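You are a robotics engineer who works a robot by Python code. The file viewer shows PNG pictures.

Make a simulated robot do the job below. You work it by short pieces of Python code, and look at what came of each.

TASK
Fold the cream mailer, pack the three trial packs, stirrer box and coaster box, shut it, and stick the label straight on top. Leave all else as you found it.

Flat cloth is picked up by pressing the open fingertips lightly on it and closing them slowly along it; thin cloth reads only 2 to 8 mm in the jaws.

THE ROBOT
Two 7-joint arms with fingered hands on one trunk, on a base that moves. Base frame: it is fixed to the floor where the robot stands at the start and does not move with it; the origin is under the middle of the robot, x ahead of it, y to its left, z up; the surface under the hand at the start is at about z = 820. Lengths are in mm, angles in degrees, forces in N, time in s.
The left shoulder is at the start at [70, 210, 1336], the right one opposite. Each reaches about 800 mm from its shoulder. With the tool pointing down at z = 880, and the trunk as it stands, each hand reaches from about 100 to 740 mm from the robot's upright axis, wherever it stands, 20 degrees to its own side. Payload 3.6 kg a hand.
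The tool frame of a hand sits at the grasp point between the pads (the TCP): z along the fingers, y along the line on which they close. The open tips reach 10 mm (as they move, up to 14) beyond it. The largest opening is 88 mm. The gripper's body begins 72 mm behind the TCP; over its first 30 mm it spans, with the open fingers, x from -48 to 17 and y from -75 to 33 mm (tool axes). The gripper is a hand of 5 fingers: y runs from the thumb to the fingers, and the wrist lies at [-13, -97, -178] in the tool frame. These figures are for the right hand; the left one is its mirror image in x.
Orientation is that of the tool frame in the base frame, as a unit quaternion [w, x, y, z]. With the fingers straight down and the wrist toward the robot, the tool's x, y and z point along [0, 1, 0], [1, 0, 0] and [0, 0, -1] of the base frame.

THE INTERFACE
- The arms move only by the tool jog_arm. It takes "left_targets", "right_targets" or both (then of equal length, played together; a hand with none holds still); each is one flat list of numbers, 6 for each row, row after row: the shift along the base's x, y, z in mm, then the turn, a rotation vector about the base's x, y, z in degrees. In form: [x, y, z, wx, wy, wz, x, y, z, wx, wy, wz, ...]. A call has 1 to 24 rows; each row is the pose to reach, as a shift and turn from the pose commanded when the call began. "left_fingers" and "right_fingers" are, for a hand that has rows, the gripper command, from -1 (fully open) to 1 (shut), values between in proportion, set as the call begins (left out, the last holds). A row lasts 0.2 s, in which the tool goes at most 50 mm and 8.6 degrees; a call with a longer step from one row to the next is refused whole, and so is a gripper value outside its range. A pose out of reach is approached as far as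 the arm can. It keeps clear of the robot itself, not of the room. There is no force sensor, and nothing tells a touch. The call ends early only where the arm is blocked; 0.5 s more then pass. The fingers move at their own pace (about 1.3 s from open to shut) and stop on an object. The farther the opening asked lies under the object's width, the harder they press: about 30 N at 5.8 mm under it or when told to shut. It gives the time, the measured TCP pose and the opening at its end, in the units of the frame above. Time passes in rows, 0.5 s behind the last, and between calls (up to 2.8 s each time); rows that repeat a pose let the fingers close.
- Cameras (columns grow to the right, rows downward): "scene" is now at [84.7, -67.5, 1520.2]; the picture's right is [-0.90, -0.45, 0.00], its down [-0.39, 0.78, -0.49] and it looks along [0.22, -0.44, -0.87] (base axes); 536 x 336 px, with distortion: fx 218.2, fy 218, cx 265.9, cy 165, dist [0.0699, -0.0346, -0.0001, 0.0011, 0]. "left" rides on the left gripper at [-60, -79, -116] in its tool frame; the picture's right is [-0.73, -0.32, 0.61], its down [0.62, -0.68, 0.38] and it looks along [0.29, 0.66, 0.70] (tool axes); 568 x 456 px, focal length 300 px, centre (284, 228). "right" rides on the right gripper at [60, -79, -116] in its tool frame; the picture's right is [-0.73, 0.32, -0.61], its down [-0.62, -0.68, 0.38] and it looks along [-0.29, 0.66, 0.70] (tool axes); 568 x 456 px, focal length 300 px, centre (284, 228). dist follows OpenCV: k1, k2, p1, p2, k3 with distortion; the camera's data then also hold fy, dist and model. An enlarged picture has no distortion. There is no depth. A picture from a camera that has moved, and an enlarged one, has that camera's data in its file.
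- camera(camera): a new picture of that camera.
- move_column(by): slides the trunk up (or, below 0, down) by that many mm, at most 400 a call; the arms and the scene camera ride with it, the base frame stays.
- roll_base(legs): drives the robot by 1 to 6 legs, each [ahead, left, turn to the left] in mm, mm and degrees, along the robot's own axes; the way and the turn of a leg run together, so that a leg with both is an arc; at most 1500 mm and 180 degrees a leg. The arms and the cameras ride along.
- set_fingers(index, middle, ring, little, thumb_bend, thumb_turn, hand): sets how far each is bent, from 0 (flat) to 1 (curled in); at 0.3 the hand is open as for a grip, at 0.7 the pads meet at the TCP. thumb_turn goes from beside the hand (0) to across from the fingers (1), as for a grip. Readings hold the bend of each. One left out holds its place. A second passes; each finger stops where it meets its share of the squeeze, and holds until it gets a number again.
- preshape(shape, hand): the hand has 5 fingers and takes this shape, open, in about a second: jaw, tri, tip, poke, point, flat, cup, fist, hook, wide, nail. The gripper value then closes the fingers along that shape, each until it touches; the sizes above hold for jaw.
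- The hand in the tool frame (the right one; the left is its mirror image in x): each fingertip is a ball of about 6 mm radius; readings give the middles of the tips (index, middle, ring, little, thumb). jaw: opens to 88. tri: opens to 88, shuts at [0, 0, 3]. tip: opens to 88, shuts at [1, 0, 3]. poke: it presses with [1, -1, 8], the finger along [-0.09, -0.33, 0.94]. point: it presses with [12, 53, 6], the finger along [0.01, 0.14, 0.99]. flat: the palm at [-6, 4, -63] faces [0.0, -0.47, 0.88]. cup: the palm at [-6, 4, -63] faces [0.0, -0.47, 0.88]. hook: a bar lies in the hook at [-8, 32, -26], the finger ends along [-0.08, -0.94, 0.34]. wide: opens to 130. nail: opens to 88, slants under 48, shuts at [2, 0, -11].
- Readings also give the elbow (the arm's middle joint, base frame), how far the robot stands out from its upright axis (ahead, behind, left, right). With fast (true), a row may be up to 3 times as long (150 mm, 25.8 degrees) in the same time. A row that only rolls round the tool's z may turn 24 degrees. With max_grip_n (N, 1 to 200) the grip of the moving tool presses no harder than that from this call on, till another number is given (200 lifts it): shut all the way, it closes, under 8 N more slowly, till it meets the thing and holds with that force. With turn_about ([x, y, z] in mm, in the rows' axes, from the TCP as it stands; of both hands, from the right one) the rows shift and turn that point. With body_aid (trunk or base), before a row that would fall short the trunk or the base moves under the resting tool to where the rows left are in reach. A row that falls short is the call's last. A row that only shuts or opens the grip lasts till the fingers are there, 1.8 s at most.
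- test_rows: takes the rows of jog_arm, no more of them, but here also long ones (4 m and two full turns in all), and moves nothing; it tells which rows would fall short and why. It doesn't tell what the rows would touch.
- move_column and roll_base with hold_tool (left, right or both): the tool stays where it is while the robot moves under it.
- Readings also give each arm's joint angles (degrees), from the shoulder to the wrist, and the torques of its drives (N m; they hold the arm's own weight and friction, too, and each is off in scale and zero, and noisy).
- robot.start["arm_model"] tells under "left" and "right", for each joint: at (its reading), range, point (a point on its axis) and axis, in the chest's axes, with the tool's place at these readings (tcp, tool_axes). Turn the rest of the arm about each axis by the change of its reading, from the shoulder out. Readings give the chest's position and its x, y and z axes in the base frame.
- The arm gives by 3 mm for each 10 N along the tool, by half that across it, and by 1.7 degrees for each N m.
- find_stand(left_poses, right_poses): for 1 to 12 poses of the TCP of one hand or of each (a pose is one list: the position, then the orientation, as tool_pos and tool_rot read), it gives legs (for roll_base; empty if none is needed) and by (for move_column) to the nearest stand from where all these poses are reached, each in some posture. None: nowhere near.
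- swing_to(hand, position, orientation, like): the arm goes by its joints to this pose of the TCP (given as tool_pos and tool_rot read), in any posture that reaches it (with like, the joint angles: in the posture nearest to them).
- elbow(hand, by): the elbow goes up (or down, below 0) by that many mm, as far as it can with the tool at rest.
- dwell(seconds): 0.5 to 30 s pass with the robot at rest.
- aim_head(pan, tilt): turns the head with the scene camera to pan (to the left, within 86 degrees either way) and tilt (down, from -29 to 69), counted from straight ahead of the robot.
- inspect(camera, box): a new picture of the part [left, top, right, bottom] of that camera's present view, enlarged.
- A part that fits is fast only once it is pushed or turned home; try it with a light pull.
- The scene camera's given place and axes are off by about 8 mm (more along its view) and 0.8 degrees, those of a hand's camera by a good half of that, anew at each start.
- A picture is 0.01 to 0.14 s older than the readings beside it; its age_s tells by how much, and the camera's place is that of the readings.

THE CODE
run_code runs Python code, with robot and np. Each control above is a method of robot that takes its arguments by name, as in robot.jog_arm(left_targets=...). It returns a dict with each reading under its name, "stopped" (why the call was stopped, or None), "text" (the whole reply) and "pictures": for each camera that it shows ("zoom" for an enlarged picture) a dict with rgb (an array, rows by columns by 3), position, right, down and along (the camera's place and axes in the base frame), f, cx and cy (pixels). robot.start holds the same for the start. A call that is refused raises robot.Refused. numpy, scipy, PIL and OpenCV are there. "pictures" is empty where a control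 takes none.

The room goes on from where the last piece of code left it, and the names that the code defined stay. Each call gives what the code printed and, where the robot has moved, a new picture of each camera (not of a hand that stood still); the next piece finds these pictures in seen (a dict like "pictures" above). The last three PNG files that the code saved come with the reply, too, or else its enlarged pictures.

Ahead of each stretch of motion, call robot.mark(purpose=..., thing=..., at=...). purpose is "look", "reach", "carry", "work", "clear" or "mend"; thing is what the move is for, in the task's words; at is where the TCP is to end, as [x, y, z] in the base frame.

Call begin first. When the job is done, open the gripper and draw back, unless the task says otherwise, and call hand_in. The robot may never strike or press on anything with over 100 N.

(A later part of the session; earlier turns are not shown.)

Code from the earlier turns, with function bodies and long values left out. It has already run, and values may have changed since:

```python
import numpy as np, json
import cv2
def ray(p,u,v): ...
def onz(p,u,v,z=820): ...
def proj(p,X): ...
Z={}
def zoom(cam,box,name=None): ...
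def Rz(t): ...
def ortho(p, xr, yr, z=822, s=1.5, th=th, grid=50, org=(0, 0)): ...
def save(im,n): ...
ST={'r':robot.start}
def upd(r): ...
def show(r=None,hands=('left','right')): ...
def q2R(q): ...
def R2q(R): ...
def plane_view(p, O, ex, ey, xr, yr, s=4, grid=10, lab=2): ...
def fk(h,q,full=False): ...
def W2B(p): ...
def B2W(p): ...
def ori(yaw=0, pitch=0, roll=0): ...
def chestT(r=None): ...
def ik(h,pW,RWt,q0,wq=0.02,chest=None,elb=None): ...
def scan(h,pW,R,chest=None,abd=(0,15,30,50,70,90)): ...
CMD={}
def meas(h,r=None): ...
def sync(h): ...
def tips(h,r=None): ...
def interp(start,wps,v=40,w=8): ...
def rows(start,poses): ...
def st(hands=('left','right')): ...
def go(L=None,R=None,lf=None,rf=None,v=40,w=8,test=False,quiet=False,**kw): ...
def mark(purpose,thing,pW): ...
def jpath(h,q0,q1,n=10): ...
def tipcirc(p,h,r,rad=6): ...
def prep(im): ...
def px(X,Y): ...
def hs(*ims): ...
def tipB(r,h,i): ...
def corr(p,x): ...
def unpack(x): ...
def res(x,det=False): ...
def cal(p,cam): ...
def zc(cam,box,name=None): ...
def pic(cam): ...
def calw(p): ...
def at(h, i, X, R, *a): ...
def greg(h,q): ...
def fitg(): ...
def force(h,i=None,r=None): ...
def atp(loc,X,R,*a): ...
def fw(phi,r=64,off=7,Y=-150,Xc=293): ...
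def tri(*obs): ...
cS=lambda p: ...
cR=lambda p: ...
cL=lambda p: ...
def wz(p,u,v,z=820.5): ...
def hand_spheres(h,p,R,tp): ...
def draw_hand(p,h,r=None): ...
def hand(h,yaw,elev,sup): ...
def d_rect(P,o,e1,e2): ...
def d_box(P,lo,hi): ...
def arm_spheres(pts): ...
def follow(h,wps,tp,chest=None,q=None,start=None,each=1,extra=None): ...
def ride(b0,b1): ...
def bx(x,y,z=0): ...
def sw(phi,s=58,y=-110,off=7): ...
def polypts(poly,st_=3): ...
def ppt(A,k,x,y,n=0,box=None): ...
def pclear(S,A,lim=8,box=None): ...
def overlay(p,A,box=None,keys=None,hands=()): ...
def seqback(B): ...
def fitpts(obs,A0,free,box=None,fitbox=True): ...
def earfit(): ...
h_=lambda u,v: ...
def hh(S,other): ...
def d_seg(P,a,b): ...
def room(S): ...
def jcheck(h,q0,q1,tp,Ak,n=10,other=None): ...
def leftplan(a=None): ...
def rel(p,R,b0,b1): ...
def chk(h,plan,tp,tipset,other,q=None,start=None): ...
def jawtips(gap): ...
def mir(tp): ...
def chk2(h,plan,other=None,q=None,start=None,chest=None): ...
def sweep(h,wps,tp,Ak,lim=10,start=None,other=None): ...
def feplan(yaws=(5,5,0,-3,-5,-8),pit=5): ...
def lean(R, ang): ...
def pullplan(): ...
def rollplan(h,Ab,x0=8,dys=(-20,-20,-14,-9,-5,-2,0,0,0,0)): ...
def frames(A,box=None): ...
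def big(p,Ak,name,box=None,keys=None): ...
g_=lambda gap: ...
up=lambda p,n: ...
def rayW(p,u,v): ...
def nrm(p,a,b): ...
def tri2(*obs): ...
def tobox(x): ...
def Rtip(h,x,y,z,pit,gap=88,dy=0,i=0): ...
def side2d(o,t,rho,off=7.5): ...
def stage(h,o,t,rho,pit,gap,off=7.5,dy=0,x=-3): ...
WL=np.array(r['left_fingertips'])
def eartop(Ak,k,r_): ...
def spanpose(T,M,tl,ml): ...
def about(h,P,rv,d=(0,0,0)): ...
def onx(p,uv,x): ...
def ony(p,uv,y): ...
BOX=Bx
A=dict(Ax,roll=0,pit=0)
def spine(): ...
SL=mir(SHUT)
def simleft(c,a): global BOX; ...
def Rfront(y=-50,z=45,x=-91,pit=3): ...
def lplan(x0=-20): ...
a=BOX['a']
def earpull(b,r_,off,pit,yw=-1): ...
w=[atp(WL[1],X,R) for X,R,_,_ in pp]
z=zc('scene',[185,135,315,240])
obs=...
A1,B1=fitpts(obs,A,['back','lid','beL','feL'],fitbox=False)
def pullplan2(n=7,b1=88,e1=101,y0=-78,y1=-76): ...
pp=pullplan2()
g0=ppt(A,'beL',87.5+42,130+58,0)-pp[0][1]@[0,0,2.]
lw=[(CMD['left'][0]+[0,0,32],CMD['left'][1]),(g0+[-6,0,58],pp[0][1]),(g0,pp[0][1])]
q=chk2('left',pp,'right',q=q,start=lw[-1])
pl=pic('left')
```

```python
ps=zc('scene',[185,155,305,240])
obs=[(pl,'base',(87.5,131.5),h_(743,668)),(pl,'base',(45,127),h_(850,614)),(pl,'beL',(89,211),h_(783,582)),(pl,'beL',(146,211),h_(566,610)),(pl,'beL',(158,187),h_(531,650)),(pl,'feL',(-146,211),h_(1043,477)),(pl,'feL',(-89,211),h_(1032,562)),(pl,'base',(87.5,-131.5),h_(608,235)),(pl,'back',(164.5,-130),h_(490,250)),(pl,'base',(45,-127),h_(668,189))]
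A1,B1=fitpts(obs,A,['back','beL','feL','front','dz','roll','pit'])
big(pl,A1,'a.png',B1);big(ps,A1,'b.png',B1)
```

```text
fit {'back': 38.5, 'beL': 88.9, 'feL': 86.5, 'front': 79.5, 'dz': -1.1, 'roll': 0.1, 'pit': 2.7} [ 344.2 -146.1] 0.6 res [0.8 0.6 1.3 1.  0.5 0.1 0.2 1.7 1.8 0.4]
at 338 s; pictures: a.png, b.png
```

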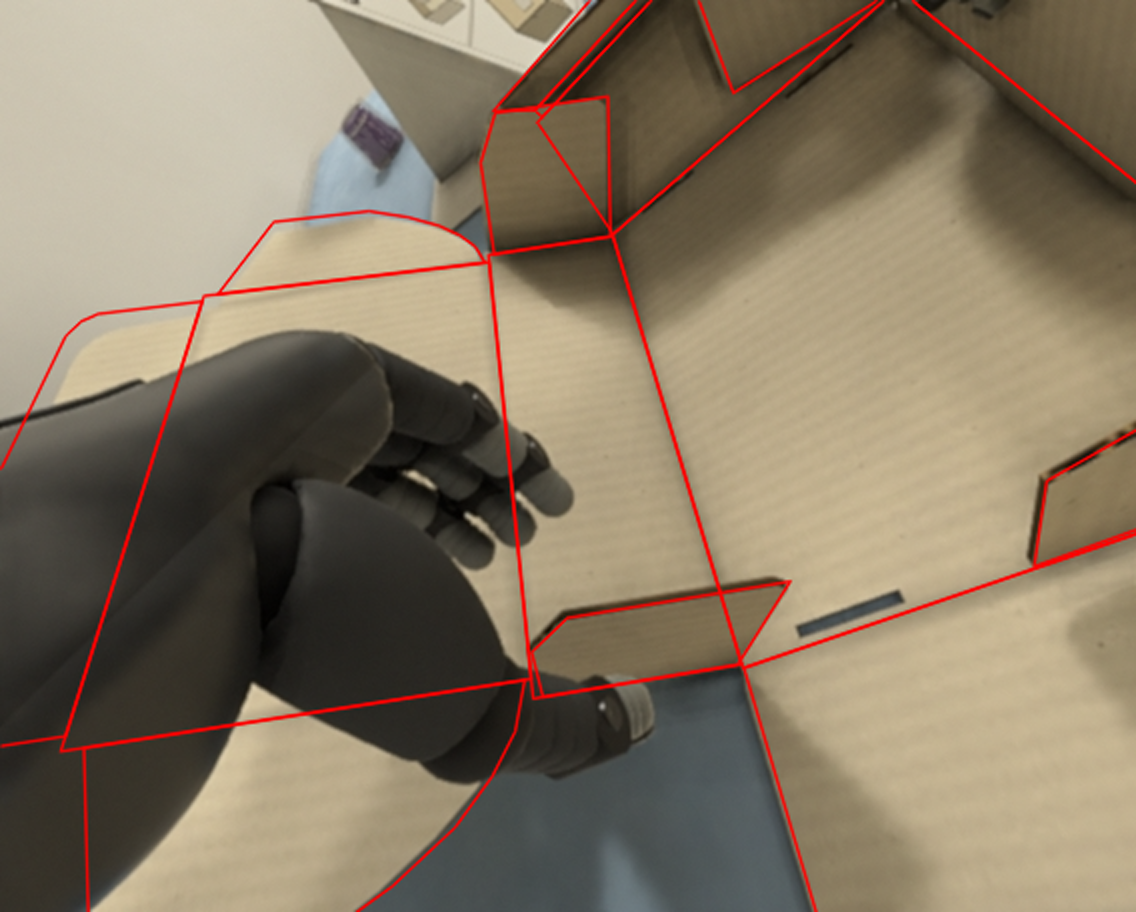

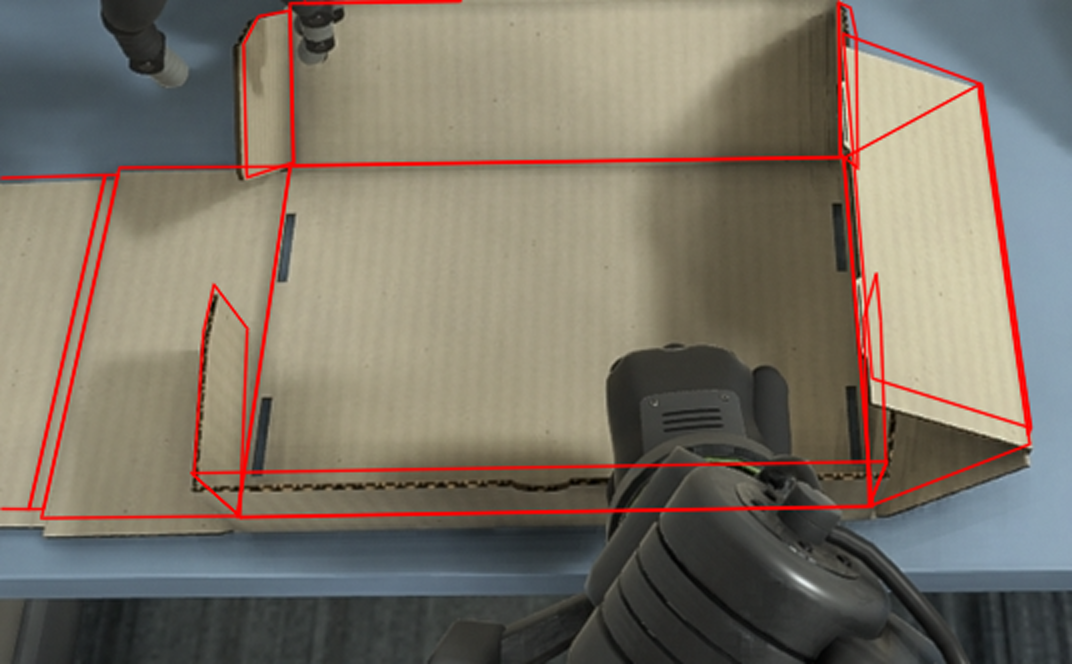

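```python
obs+=[(ps,'base',(45,127),h_(287,247)),(ps,'base',(-45,127),h_(262,436)),(ps,'base',(45,-127),h_(840,237)),(ps,'base',(-45,-127),h_(854,422)),(ps,'front',(-164.5,130),h_(195,488)),(ps,'front',(-164.5,-130),h_(890,475))]
A1,B1=fitpts(obs,dict(A,dz=1,pit=0,roll=0),['back','beL','feL','front'])
BOX.update(B1);A.update(A1);a=BOX['a']
pp=pullplan2(y0=-80,y1=-78,e1=100)
g0=ppt(dict(A,beL=94),'beL',87.5+42,130+58,0)-pp[0][1]@[0,0,2.]
go(L=[(g0,pp[0][1],15)],quiet=True)
go(L=[(g0,pp[0][1])],lf=1,max_grip_n=14,quiet=True)
mark('mend','cream mailer: back wall upright',pp[-1][0])
go(L=[(p,R,9) for p,R,_,_ in pp[1:]])
print(force('left'),force('right'))
pl=pic('left'); big(pl,pp[-1][2],'a.png')
ps=zc('scene',[170,95,330,240]); big(ps,pp[-1][2],'b.png')
```

```text
fit {'back': 35.2, 'beL': 88.3, 'feL': 88.0, 'front': 81.6} [ 342.7 -146.2] 0.7 res [1.  1.2 1.5 1.1 0.7 2.2 1.3 3.  2.  1.6 1.4 3.1 1.1 1.7 1.7 1.6]
t 344.1 stopped None
left W [372.4 -26.7 873.1] off [ 0.2 -0.8  4.8] [ 0.5 -1.1 -0.3] w 0.0 wide q [ 15  40 -38  91  68 -36 -73] elb [  29.  189. 1102.]
right W [ 250.  -192.9  865.8] off [-0.1 -1.6 -1.5] [ 0.1  0.  -0. ] w 0.0 jaw q [  2  11 -52 105 -23 -71  52] elb [ -31. -448. 1029.]
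(array([-4.9, -0.2, -9.8]), array([-3.5, -2.5,  1.9,  2. , -1.3, -0.8, -4.5])) (array([-1.7, -0.9,  4.2]), array([-1.6, -0.3, -1.2, -0.4, -1.1,  0.8, -3.4]))
at 344 s; pictures: scene, left, a.png, b.png
```

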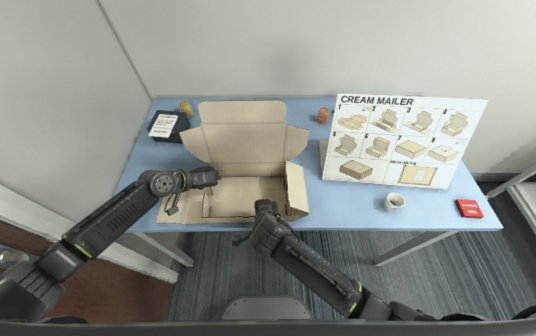

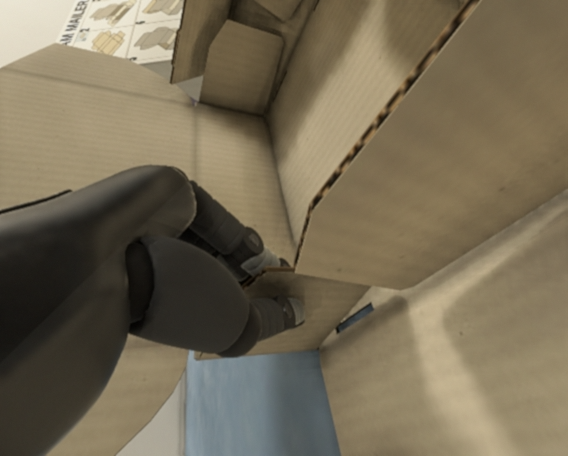

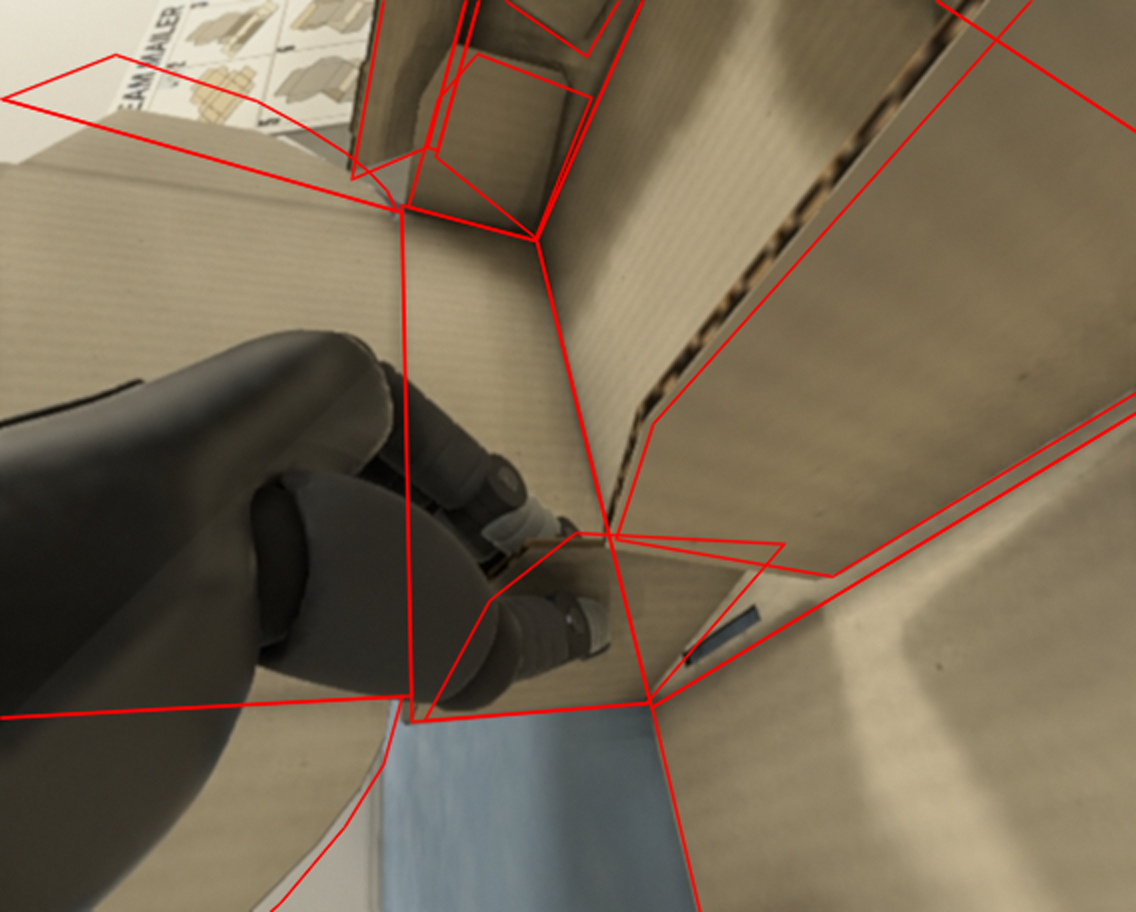

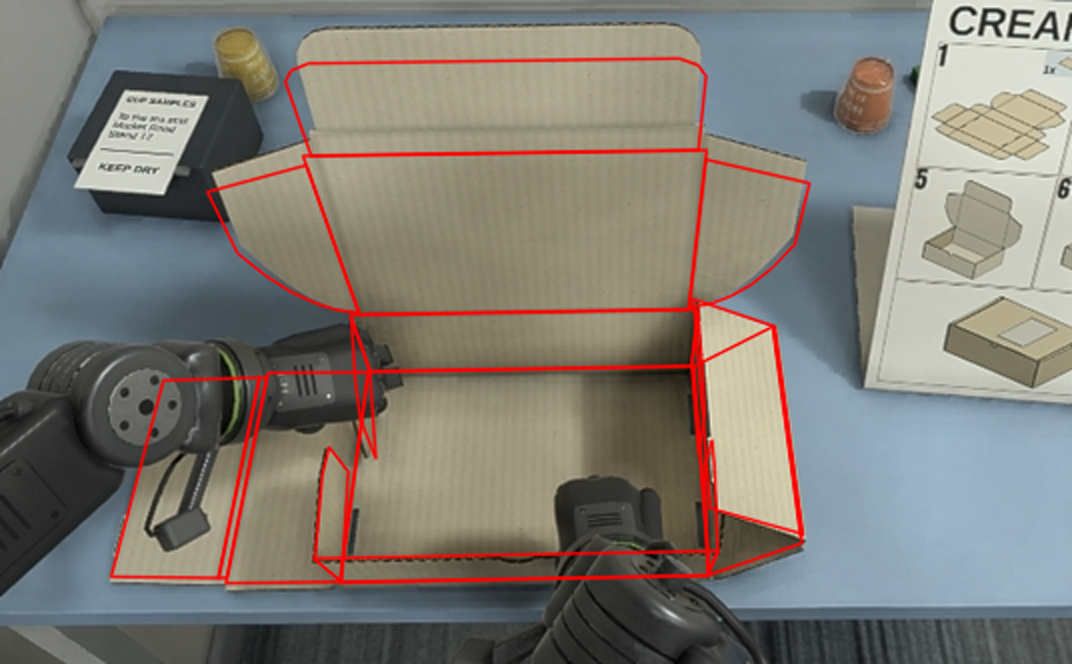

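```python
obs=[(pl,'base',(87.5,131.5),h_(642,702)),(pl,'base',(45,127),h_(722,635)),(pl,'beL',(146,211),h_(527,545)),(pl,'feL',(-146,211),h_(607,540)),(pl,'feL',(-158,187),h_(641,410)),(pl,'base',(87.5,-131.5),h_(535,238)),(pl,'back',(164.5,-130),h_(394,207)),(pl,'back',(164.5,130),h_(392,718)),(pl,'beR',(146,-211),h_(459,42)),(pl,'beR',(89,-211),h_(566,77)),
 (ps,'lid',(333,123),h_(309,130)),(ps,'lid',(333,-123),h_(706,122)),(ps,'base',(-45,127),h_(353,530)),(ps,'front',(-164.5,130),h_(317,560)),(ps,'base',(-45,-127),h_(700,527))]
A1,B1=fitpts(obs,dict(A,back=82,beL=100,lid=1),['back','lid','beL','feL','front','beR'])
BOX.update(B1);A.update(A1);a=BOX['a']
big(pl,A,'a.png')
hp=bx(87.5,130,0);ay=Rz(np.radians(a))@np.array([0,-1.,0])
nw=about('left',hp,ay*4.0)
S=hand_spheres('left',*nw,SL);print(pclear(S,dict(A,back=A['back']+4),lim=15),tobox(nw[0]),tobox(CMD['left'][0]))
print(ST['r']['left_fingertips'])
```

```text
fit {'back': 82.7, 'lid': 0.4, 'beL': 98.0, 'feL': 86.0, 'front': 80.7, 'beR': 75.3} [ 341.1 -147.6] 0.5 res [2.2 0.6 1.9 1.6 2.  2.6 3.2 4.6 2.  1.4 1.5 1.3 3.  2.  4.5]
{'feL': (6, 'thenar'), 'beL': (-1, 'li_t')} [ 29.1007816  121.441759    41.99399365] [ 32.17239208 121.441759    45.96542193]
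[[-5.5, 0.6, 3.1], [8.9, 3.8, 1.3], [22.5, 5.0, -0.4], [37.4, 5.5, -10.7], [1.6, -9.3, 3.3]]
at 344 s; pictures: a.png
```

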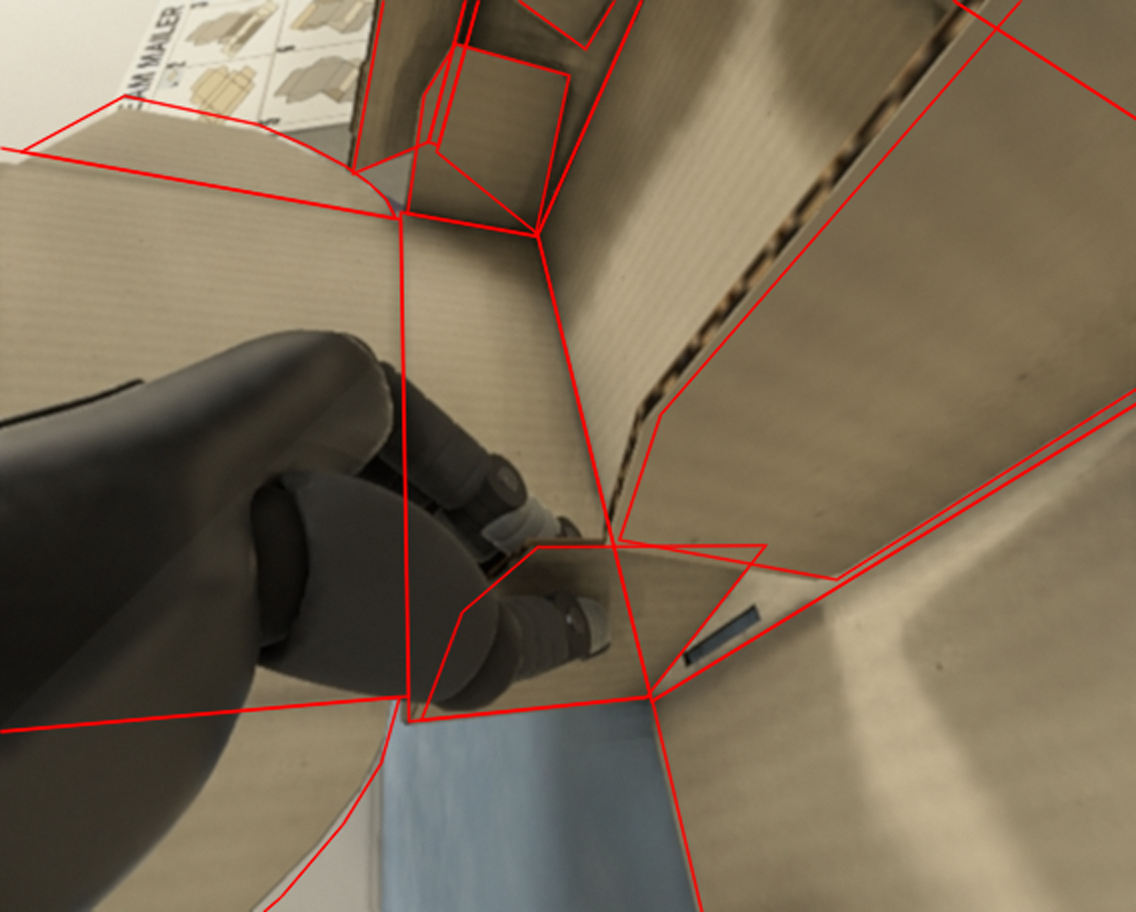

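```python
nw=about('left',hp,ay*4.0)
pR=tobox(CMD['right'][0])
go(L=[(*nw,3)],R=[(bx(-88,pR[1],pR[2]),None,3)])
print(force('left'),force('right'),tobox(meas('right')[0]))
pl=pic('left'); A.update(back=86.7); big(pl,dict(A,front=89),'a.png')
ps=zc('scene',[170,95,330,240]); big(ps,dict(A,front=89),'b.png')
z3=zc('left',[160,0,330,130]);save(cv2.resize(z3['rgb'],None,fx=2,fy=2,interpolation=cv2.INTER_CUBIC),'c.png')
```

```text
t 345.4 stopped None
left W [369.1 -28.3 867.3] off [-0.1 -2.4  3. ] [ 0.  -0.1 -0.2] w 0.0 wide q [ 12  40 -38  91  69 -32 -77] elb [  20.  189. 1101.]
right W [ 254.6 -190.4  866.8] off [ 1.1  0.8 -0.5] [ 0.1  0.  -0.2] w 0.0 jaw q [  2  10 -52 104 -22 -71  51] elb [ -31. -445. 1032.]
(array([-0.7, -2.7, -5.2]), array([-1. , -4. ,  3.5, -0.8,  0.2, -1.5, -0.9])) (array([1. , 0.5, 3.2]), array([-2.7,  0.9, -0.8,  0.1, -1.1,  1.2, -3. ])) [-86.91049233 -42.07961647  44.5       ]
at 345 s; pictures: scene, right, left, a.png, b.png, c.png
```

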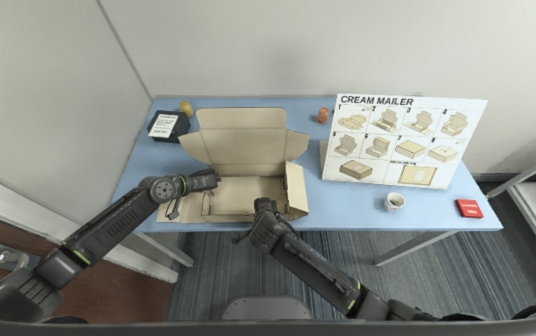

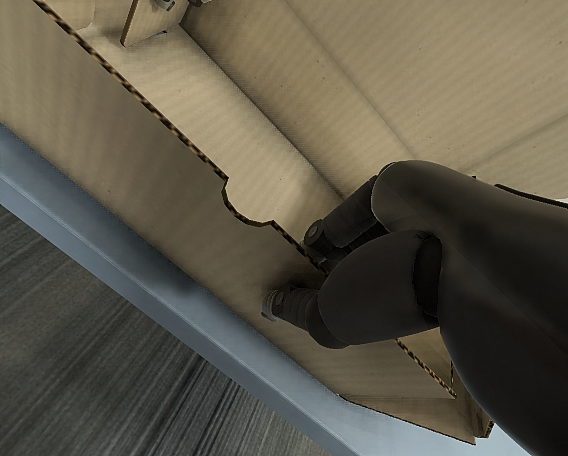

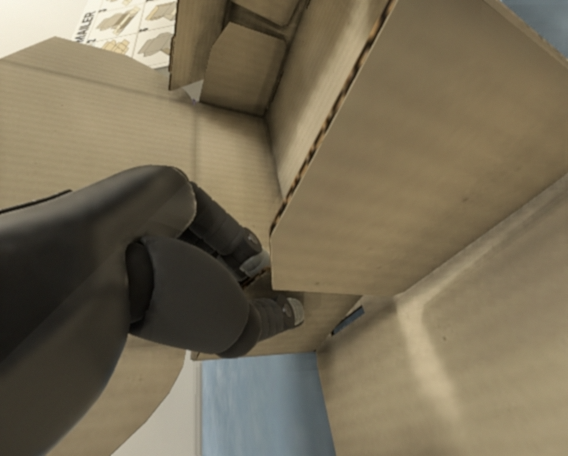

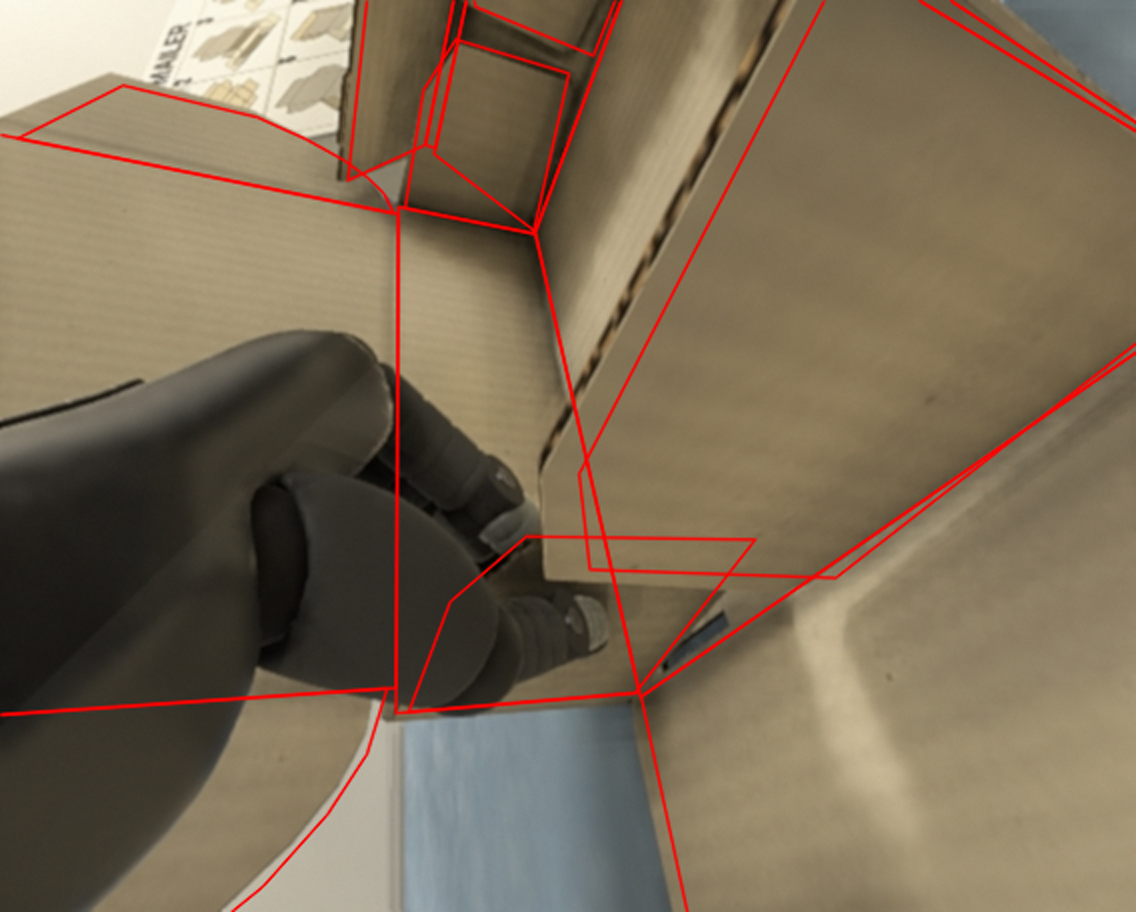

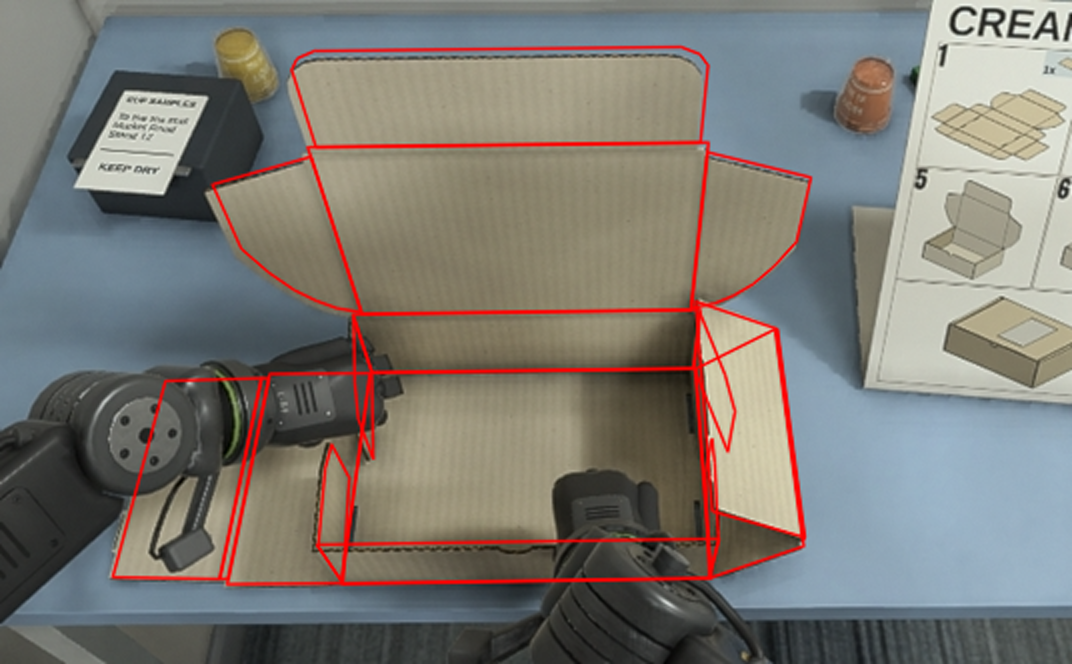

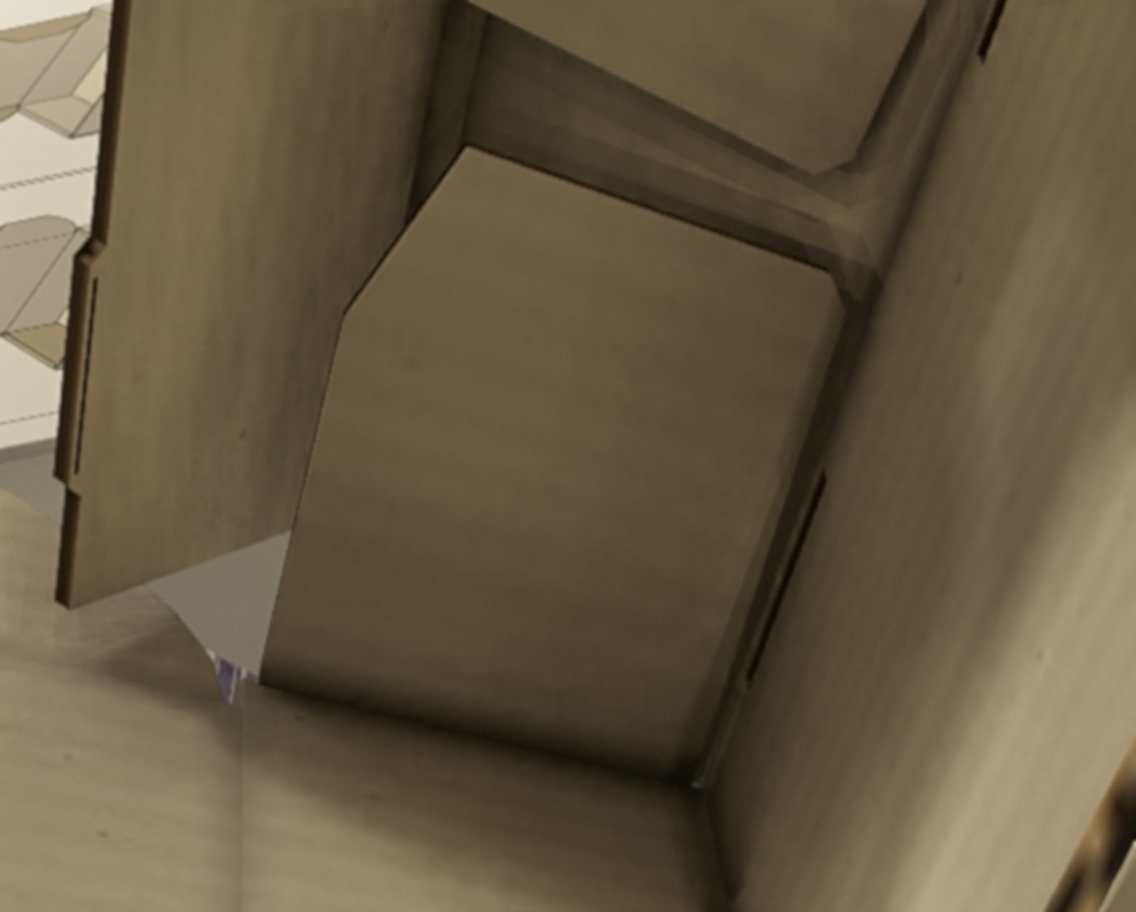

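```python
A.update(back=87.3,front=83,beR=86,feR=87,beL=98)
def thp(o,y,z,pit,gap,dy):
    p,R=Rtip('right',-3,y,z,pit,gap,dy,4);return (p,R,dict(A,outR=o,spR=45,inR=58),gap)
rp=[thp(45,-214,54,45,62,-10),thp(45,-198,48,45,62,-10),thp(60,-178,55,42,62,-7),thp(75,-158,58,35,62,-4),thp(87,-144,55,26,62,0)]
pR=tobox(CMD['right'][0])
rw=[(bx(-92,pR[1],100),ori(a,6),25),(bx(-75,-130,142),ori(a+35,18)),(rp[0][0]+[-8,-6,45],rp[0][1]),(*rp[0][:2],20)]
q=follow('right',rw,jawtips(62),extra=lambda k,S:(pclear(S,A),hh(S,'left')))
sweep('right',rw[1:],jawtips(62),A,lim=10,start=rw[0][:2])
q=chk2('right',rp,'left',q=q,start=rw[-1][:2])
print([tobox(p+R@jawtips(g)[0]).round() for p,R,_,g in rp])
for s_ in ((88,116,52,13,54),(88,136,52,8,42)):
    p,R=stage('right',*s_);print(s_,tobox(p+R@jawtips(s_[-1])[0]).round(),tobox(p+R@jawtips(s_[-1])[4]).round())
```

```text
0 [ 250. -191.  922.] [  1   9 -52 114 -27 -80  51] e0 elb [ -35. -436. 1030.] {} ({}, (122, 'ix_d', 'ix_p'))
1 [ 267. -278.  964.] [  8  46 -50 127   6 -44  36] e0 elb [  -8. -617. 1113.] {} ({}, (192, 'ix_t', 'ix_p'))
2 [ 336. -342.  949.] [ 50  49 -93  73   3  54  48] e0 elb [ 111. -625. 1195.] {} ({}, (246, 'ix_t', 'ix_p'))
3 [ 344. -336.  904.] [ 47  41 -93  59   4  60  45] e0 elb [ 124. -591. 1165.] {} ({}, (235, 'ix_t', 'ix_p'))
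0 0 [ 344. -336.  904.] [ 47  41 -93  59   4  60  45] e0 elb [ 124. -591. 1165.] {} ({}, (235, 'ix_t', 'ix_p'))
1 0 [ 344. -320.  898.] [ 46  39 -93  59   4  58  44] e0 elb [ 126. -582. 1159.] {'table': 43} ({'outR': (6, 'th_t'), 'spR': (6, 'th_t'), 'inR': (1, 'ix_t')}, (219, 'ix_t', 'ix_p'))
2 0 [ 343. -299.  903.] [ 50  39 -95  62   1  54  47] e0 elb [ 137. -579. 1168.] {} ({'outR': (6, 'th_t'), 'inR': (6, 'ix_t')}, (196, 'ix_t', 'ix_p'))
3 0 [ 341. -276.  903.] [  55   37 -101   67   -4   46   53] e0 elb [ 153. -574. 1183.] {} ({'outR': (3, 'th_t'), 'inR': (8, 'mi_t')}, (171, 'ix_t', 'ix_p'))
4 0 [ 339. -258.  895.] [  62   34 -109   70  -10   40   60] e0 elb [ 176. -559. 1202.] {} ({'feR': (6, 'th_t'), 'beR': (7, 'th_t'), 'outR': (2, 'th_t'), 'inR': (4, 'mi_t')}, (151, 'mi_t', 'ix_p'))
[array([   1., -161.,  106.]), array([   1., -145.,  100.]), array([  -1., -122.,  104.]), array([ -4., -96., 100.]), array([ -8., -77.,  87.])]
(88, 116, 52, 13, 54) [ -3. -79.  67.] [   2. -144.   53.]
(88, 136, 52, 8, 42) [ -3. -87.  50.] [   2. -141.   43.]
at 345 s; pictures: none, as the robot has not moved
```

```python
mark('mend','cream mailer: right side wall',rp[0][0])
go(R=[(CMD['right'][0]+[-2,0,0],None)],rf=g_(62),quiet=True)
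go(R=rw)
pr=pic('right'); big(pr,A,'a.png')
ps=zc('scene',[170,95,330,240]); big(ps,A,'b.png')
pl=pic('left'); big(pl,A,'c.png')
```

```text
t 351.1 stopped None
left W [368.9 -27.8 866.5] off [-0.3 -1.9  2.2] [ 0.2 -0.1 -0. ] w 0.0 wide q [ 12  40 -38  91  68 -32 -76] elb [  21.  191. 1101.]
right W [ 345.3 -336.1  903.9] off [1.1 0.2 0.1] [ 0.1  0.2 -0.3] w 61.9 jaw q [  57   40 -114   61   22   60   35] elb [ 147. -589. 1189.]
at 351 s; pictures: scene, right, a.png, b.png, c.png
```

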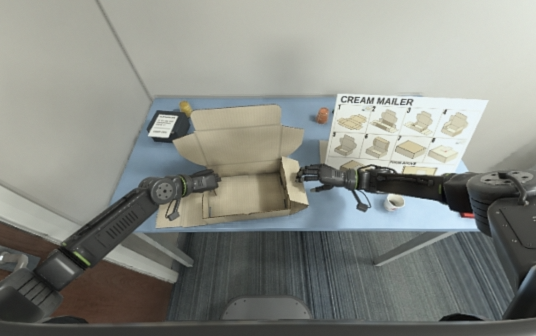

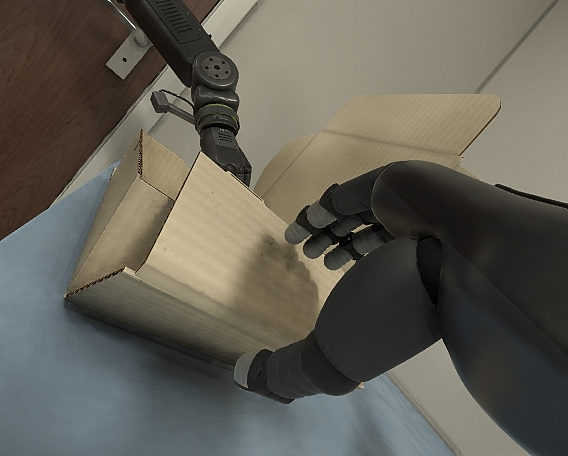

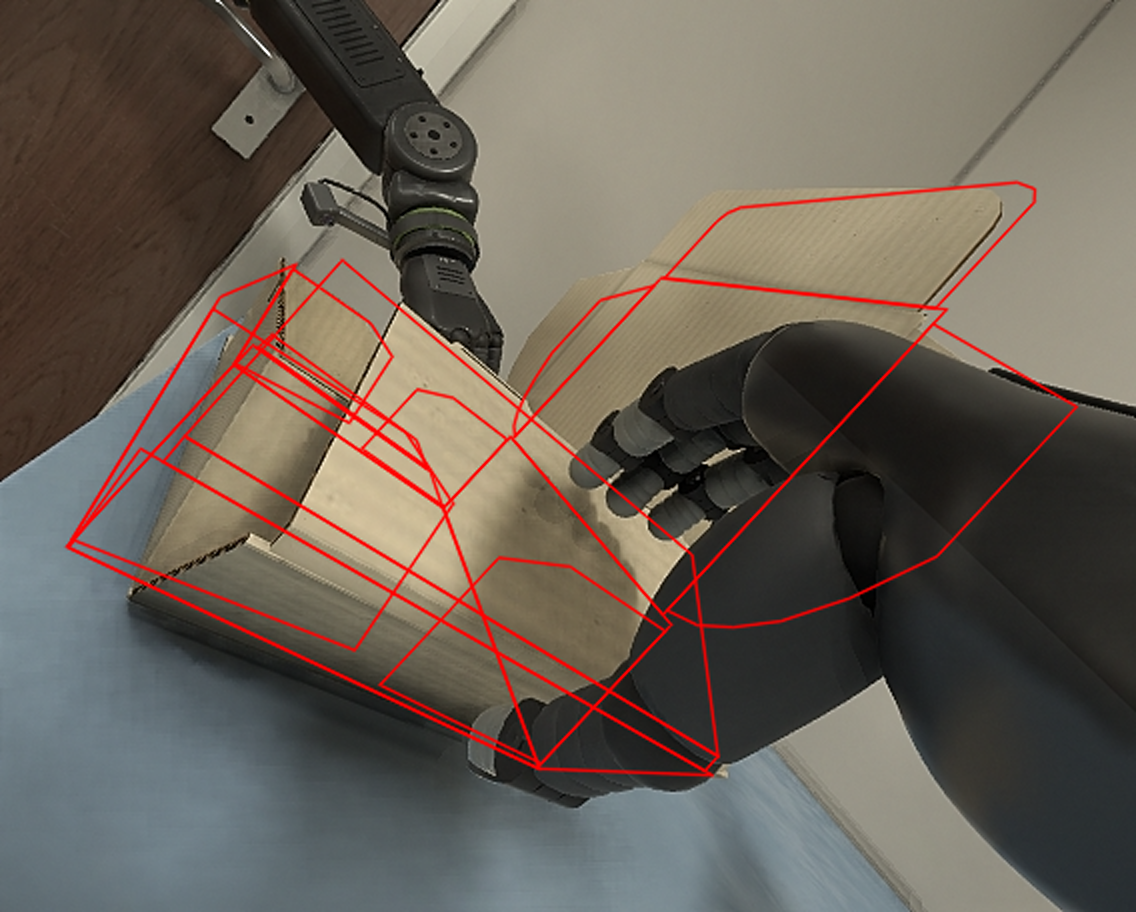

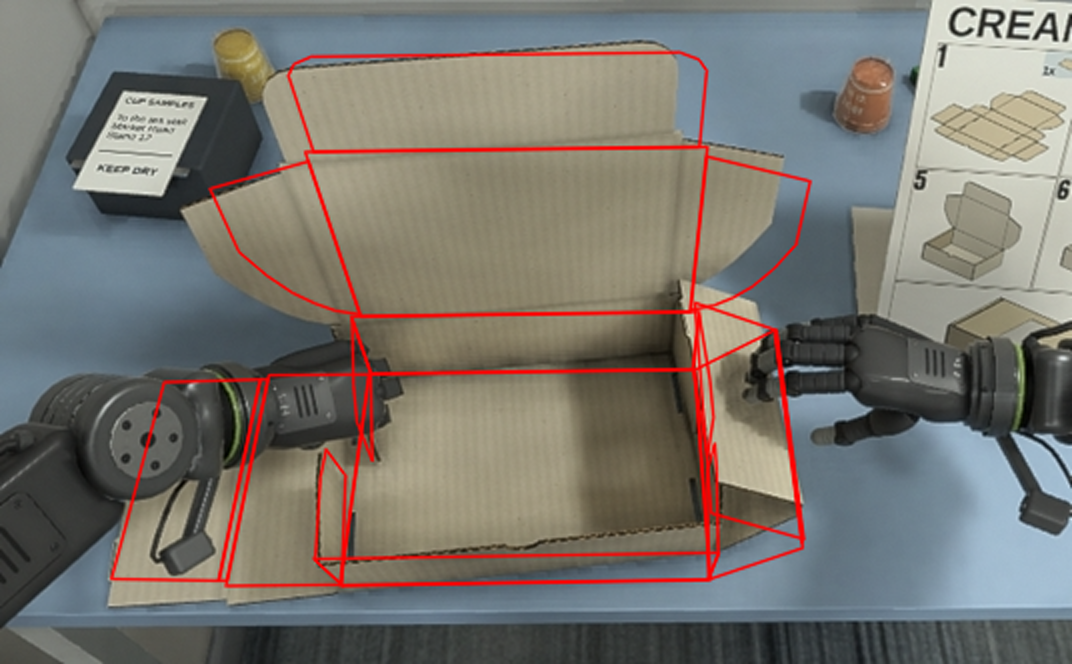

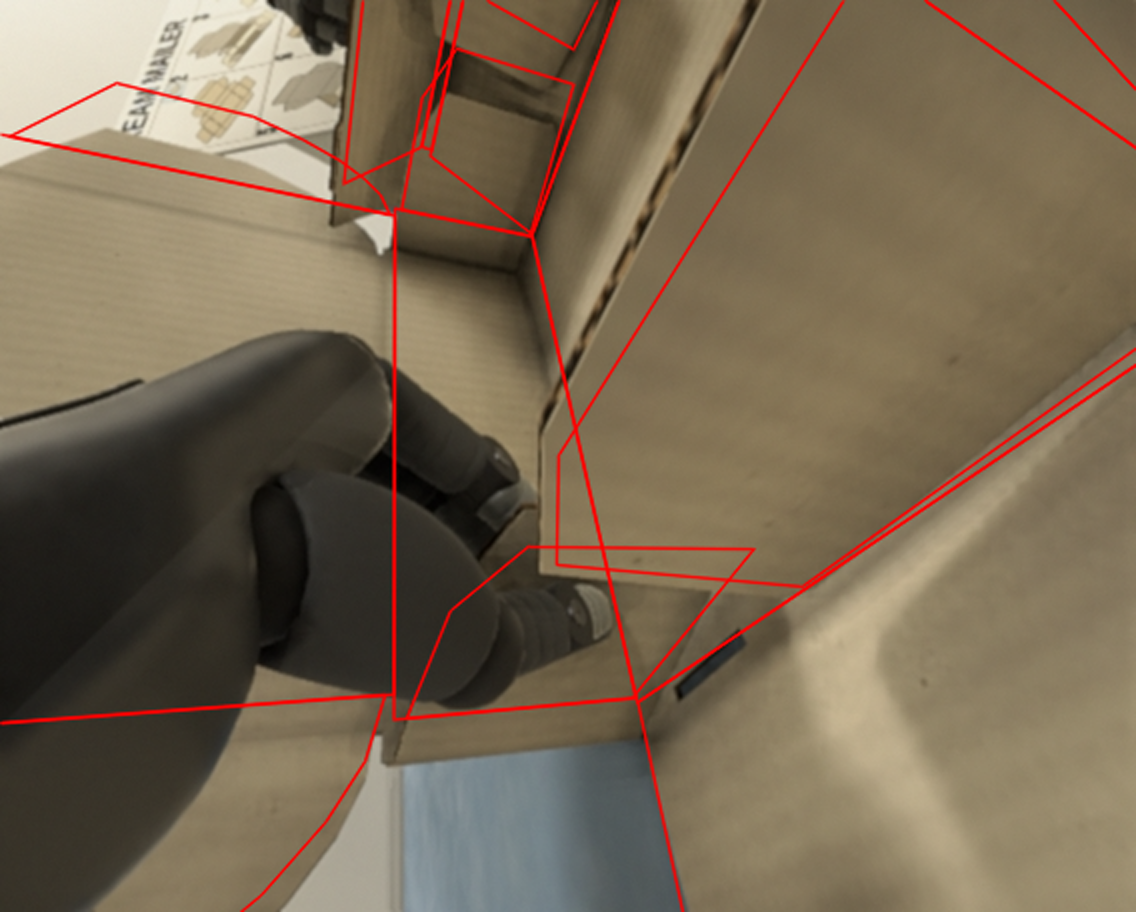

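```python
obs=[(pl,'base',(87.5,131.5),h_(643,741)),(pl,'base',(45,127),h_(711,664)),(pl,'feL',(-146,211),h_(541,570)),(pl,'feL',(-158,187),h_(543,428)),(pl,'base',(87.5,-131.5),h_(519,272)),(pl,'back',(164.5,-130),h_(393,250)),(pl,'back',(164.5,130),h_(385,765)),(pl,'beR',(146,-211),h_(449,92)),
 (ps,'lid',(333,123),h_(281,164)),(ps,'lid',(333,-123),h_(681,131)),(ps,'base',(-45,127),h_(352,534)),(ps,'front',(-164.5,130),h_(318,563)),(ps,'base',(-45,-127),h_(695,499)),(ps,'base',(45,-127),h_(677,392)),(ps,'front',(-164.5,-130),h_(719,521)),(ps,'outR',(-87,-212),h_(800,512)),(ps,'inR',(-81,-294),h_(706,484)),(ps,'inR',(81,-294),h_(681,280)),
 (pr,'base',(-87.5,-131.5),h_(130,598)),(pr,'outR',(-87,-212),h_(250,538)),(pr,'inR',(-81,-294),h_(401,304)),(pr,'front',(-164.5,-130),h_(278,352)),(pr,'front',(-164.5,130),h_(283,259)),(pr,'lid',(333,-123),h_(921,315))]
A1,B1=fitpts(obs,A,['back','lid','beL','feL','front','beR','outR','inR','dz','pit','roll'])
big(pr,A1,'a.png',B1)
z3=zc('right',[110,250,160,290],'spine1');save(cv2.resize(z3['rgb'],None,fx=2,fy=2,interpolation=cv2.INTER_CUBIC),'c.png')
```

```text
fit {'back': 88.1, 'lid': 1.2, 'beL': 98.0, 'feL': 85.7, 'front': 82.0, 'beR': 77.3, 'outR': 44.6, 'inR': 55.9, 'dz': 2.9, 'pit': -0.7, 'roll': -0.3} [ 349.2 -141.8] 5.7 res [0.4 1.2 3.  2.9 2.1 2.8 1.1 0.3 0.5 2.3 1.8 1.5 0.7 0.9 3.  1.  4.7 2.7
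 2.8 2.2 1.  0.5 2.6 3.3]
at 351 s; pictures: a.png, c.png
```

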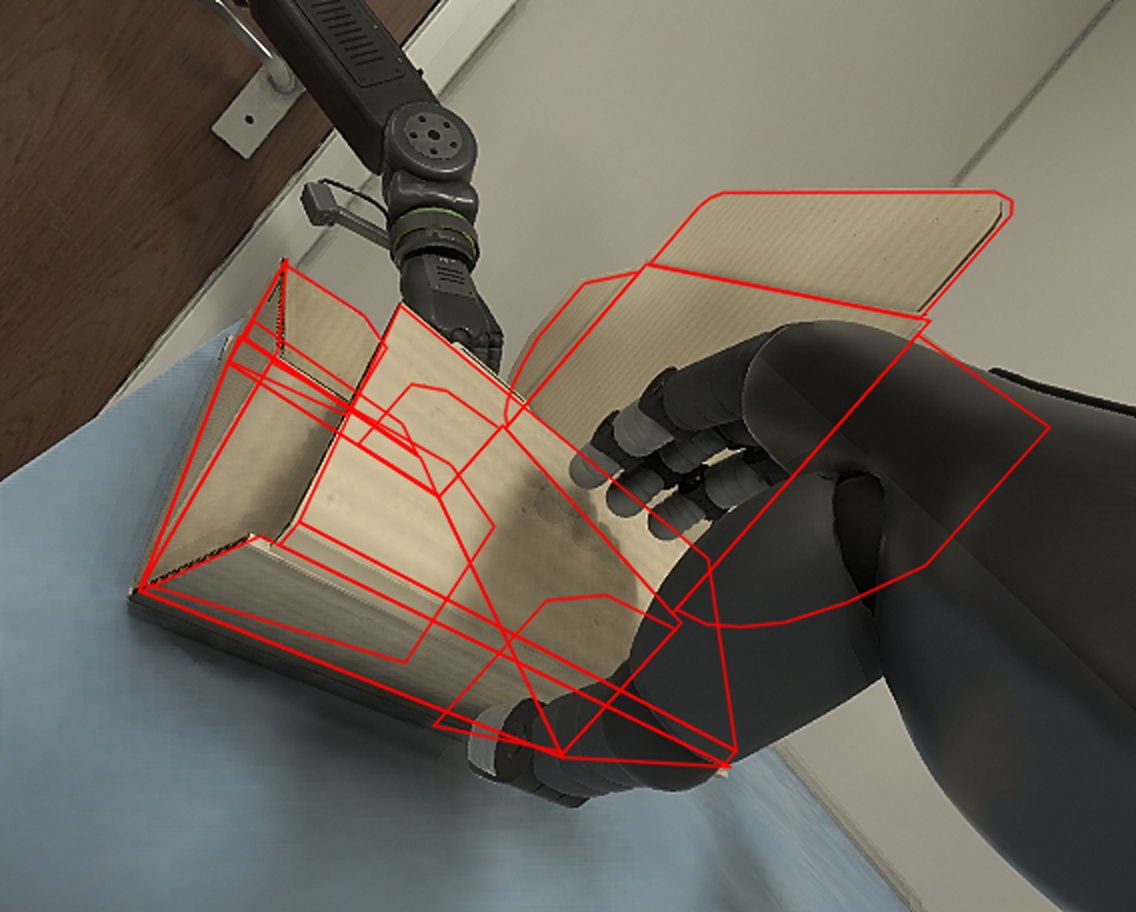

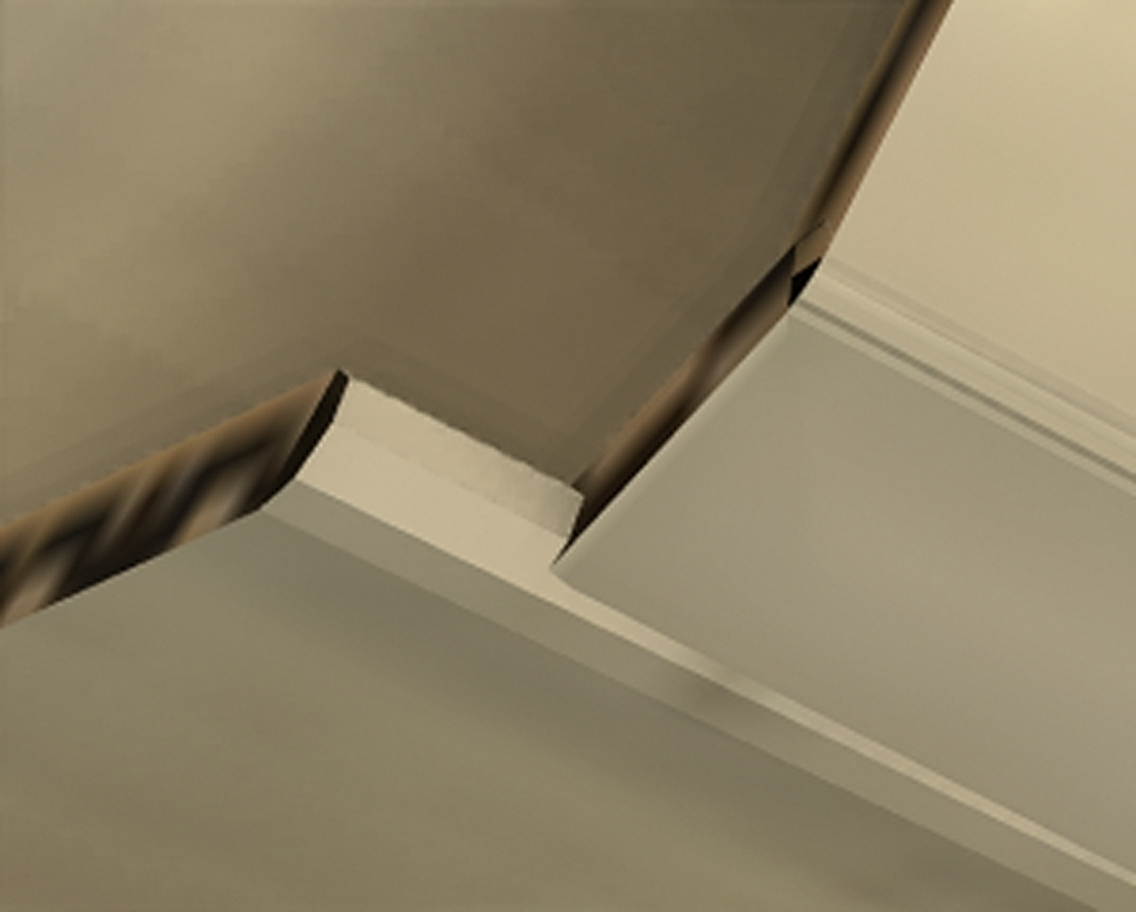

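```python
BOX.update(B1);A.update(A1);A.update(dz=2,pit=0,roll=0);a=BOX['a']
z3=Z['spine1'];print('cam',tobox(B2W(z3['position'])).round(1))
def edge(p,uv0,uv1,x0,x1=None):
    P0=onx(p,uv0,x0);o,d=rayW(p,*uv0);o=tobox(o);d=Rz(np.radians(-a))@d;P0=o+d*(x0-o[0])/d[0]
    o,d=rayW(p,*uv1);o=tobox(o);d=Rz(np.radians(-a))@d;P1=o+d*((x0 if x1 is None else x1)-o[0])/d[0]
    e=P1-P0;return P0.round(1),P1.round(1),round(np.degrees(np.arctan2(e[2],-e[1])),1),round(np.linalg.norm(e),1)
for dx in (-1.5,0,1.5):
    print(dx,'outer',edge(z3,h_(0,627),h_(260,510),-87+dx))
    print(dx,'spine',edge(z3,h_(553,568),h_(790,315),-83+dx))
    print(dx,'inner',edge(z3,h_(825,257),h_(953,0),-83+dx,-83+dx+.3))
```

```text
cam [-118.7 -302.5  107.5]
-1.5 outer (array([ -88.5, -179.2,   42.7]), array([ -88.5, -187.5,   50.8]), np.float64(44.7), np.float64(11.6))
-1.5 spine (array([ -84.5, -188.9,   52.9]), array([ -84.5, -189.9,   59.2]), np.float64(81.2), np.float64(6.4))
-1.5 inner (array([ -84.5, -189.3,   60.2]), array([ -84.2, -184.3,   63.3]), np.float64(148.0), np.float64(5.9))
0 outer (array([ -87. , -173.1,   39.4]), array([ -87. , -181.8,   48. ]), np.float64(44.7), np.float64(12.2))
0 spine (array([ -83. , -183.9,   50.5]), array([ -83. , -184.9,   57.1]), np.float64(81.2), np.float64(6.7))
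0 inner (array([ -83. , -184.3,   58.1]), array([ -82.7, -179.1,   61.4]), np.float64(147.6), np.float64(6.1))
1.5 outer (array([ -85.5, -166.9,   36.2]), array([ -85.5, -176. ,   45.2]), np.float64(44.7), np.float64(12.8))
1.5 spine (array([ -81.5, -178.9,   48.1]), array([ -81.5, -180. ,   55. ]), np.float64(81.2), np.float64(6.9))
1.5 inner (array([ -81.5, -179.3,   56. ]), array([ -81.2, -174. ,   59.4]), np.float64(147.3), np.float64(6.4))
at 351 s; pictures: none, as the robot has not moved
```

```python
A.update(spR=36.5,inR=66.5,outR=44.7)
def thp(o,y,z,pit,gap,dy,x=6):
    p,R=Rtip('right',x,y,z,pit,gap,dy,4);return (p,R,dict(A,outR=o),gap)
rp=[thp(45,-199,49,44,62,-12),thp(60,-177,55,41,62,-9),thp(75,-156,58,34,62,-5),thp(86,-144,55,26,62,-2)]
mark('mend','cream mailer: right side wall',rp[-1][0])
go(R=[(p,R,10) for p,R,_,_ in rp])
print(force('right'),force('left'))
A.update(outR=86)
pr=pic('right'); big(pr,A,'a.png')
ps=zc('scene',[185,140,315,240]); big(ps,A,'b.png')
pl=pic('left'); big(pl,A,'c.png')
```

```text
t 354.3 stopped None
left W [369.6 -27.8 866.3] off [ 0.5 -1.9  2. ] [ 0.2 -0.1  0.1] w 0.0 wide q [ 12  40 -38  91  68 -32 -76] elb [  19.  191. 1098.]
right W [ 369.8 -252.8  893.9] off [ 2.6 -1.5 -1. ] [ 0.1  0.1 -0. ] w 60.0 jaw q [  71   23 -127   58   13   48   50] elb [ 212. -515. 1221.]
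(array([ 0.1, -0.2,  2.6]), array([-1.4,  1.5, -1.1,  0.5,  1.9,  0. , -1.2])) (array([-0.1, -3.3, -4.4]), array([-1.6, -3.7,  3.7, -1.5,  1.2, -1.1, -0.7]))
at 354 s; pictures: scene, right, a.png, b.png, c.png
```

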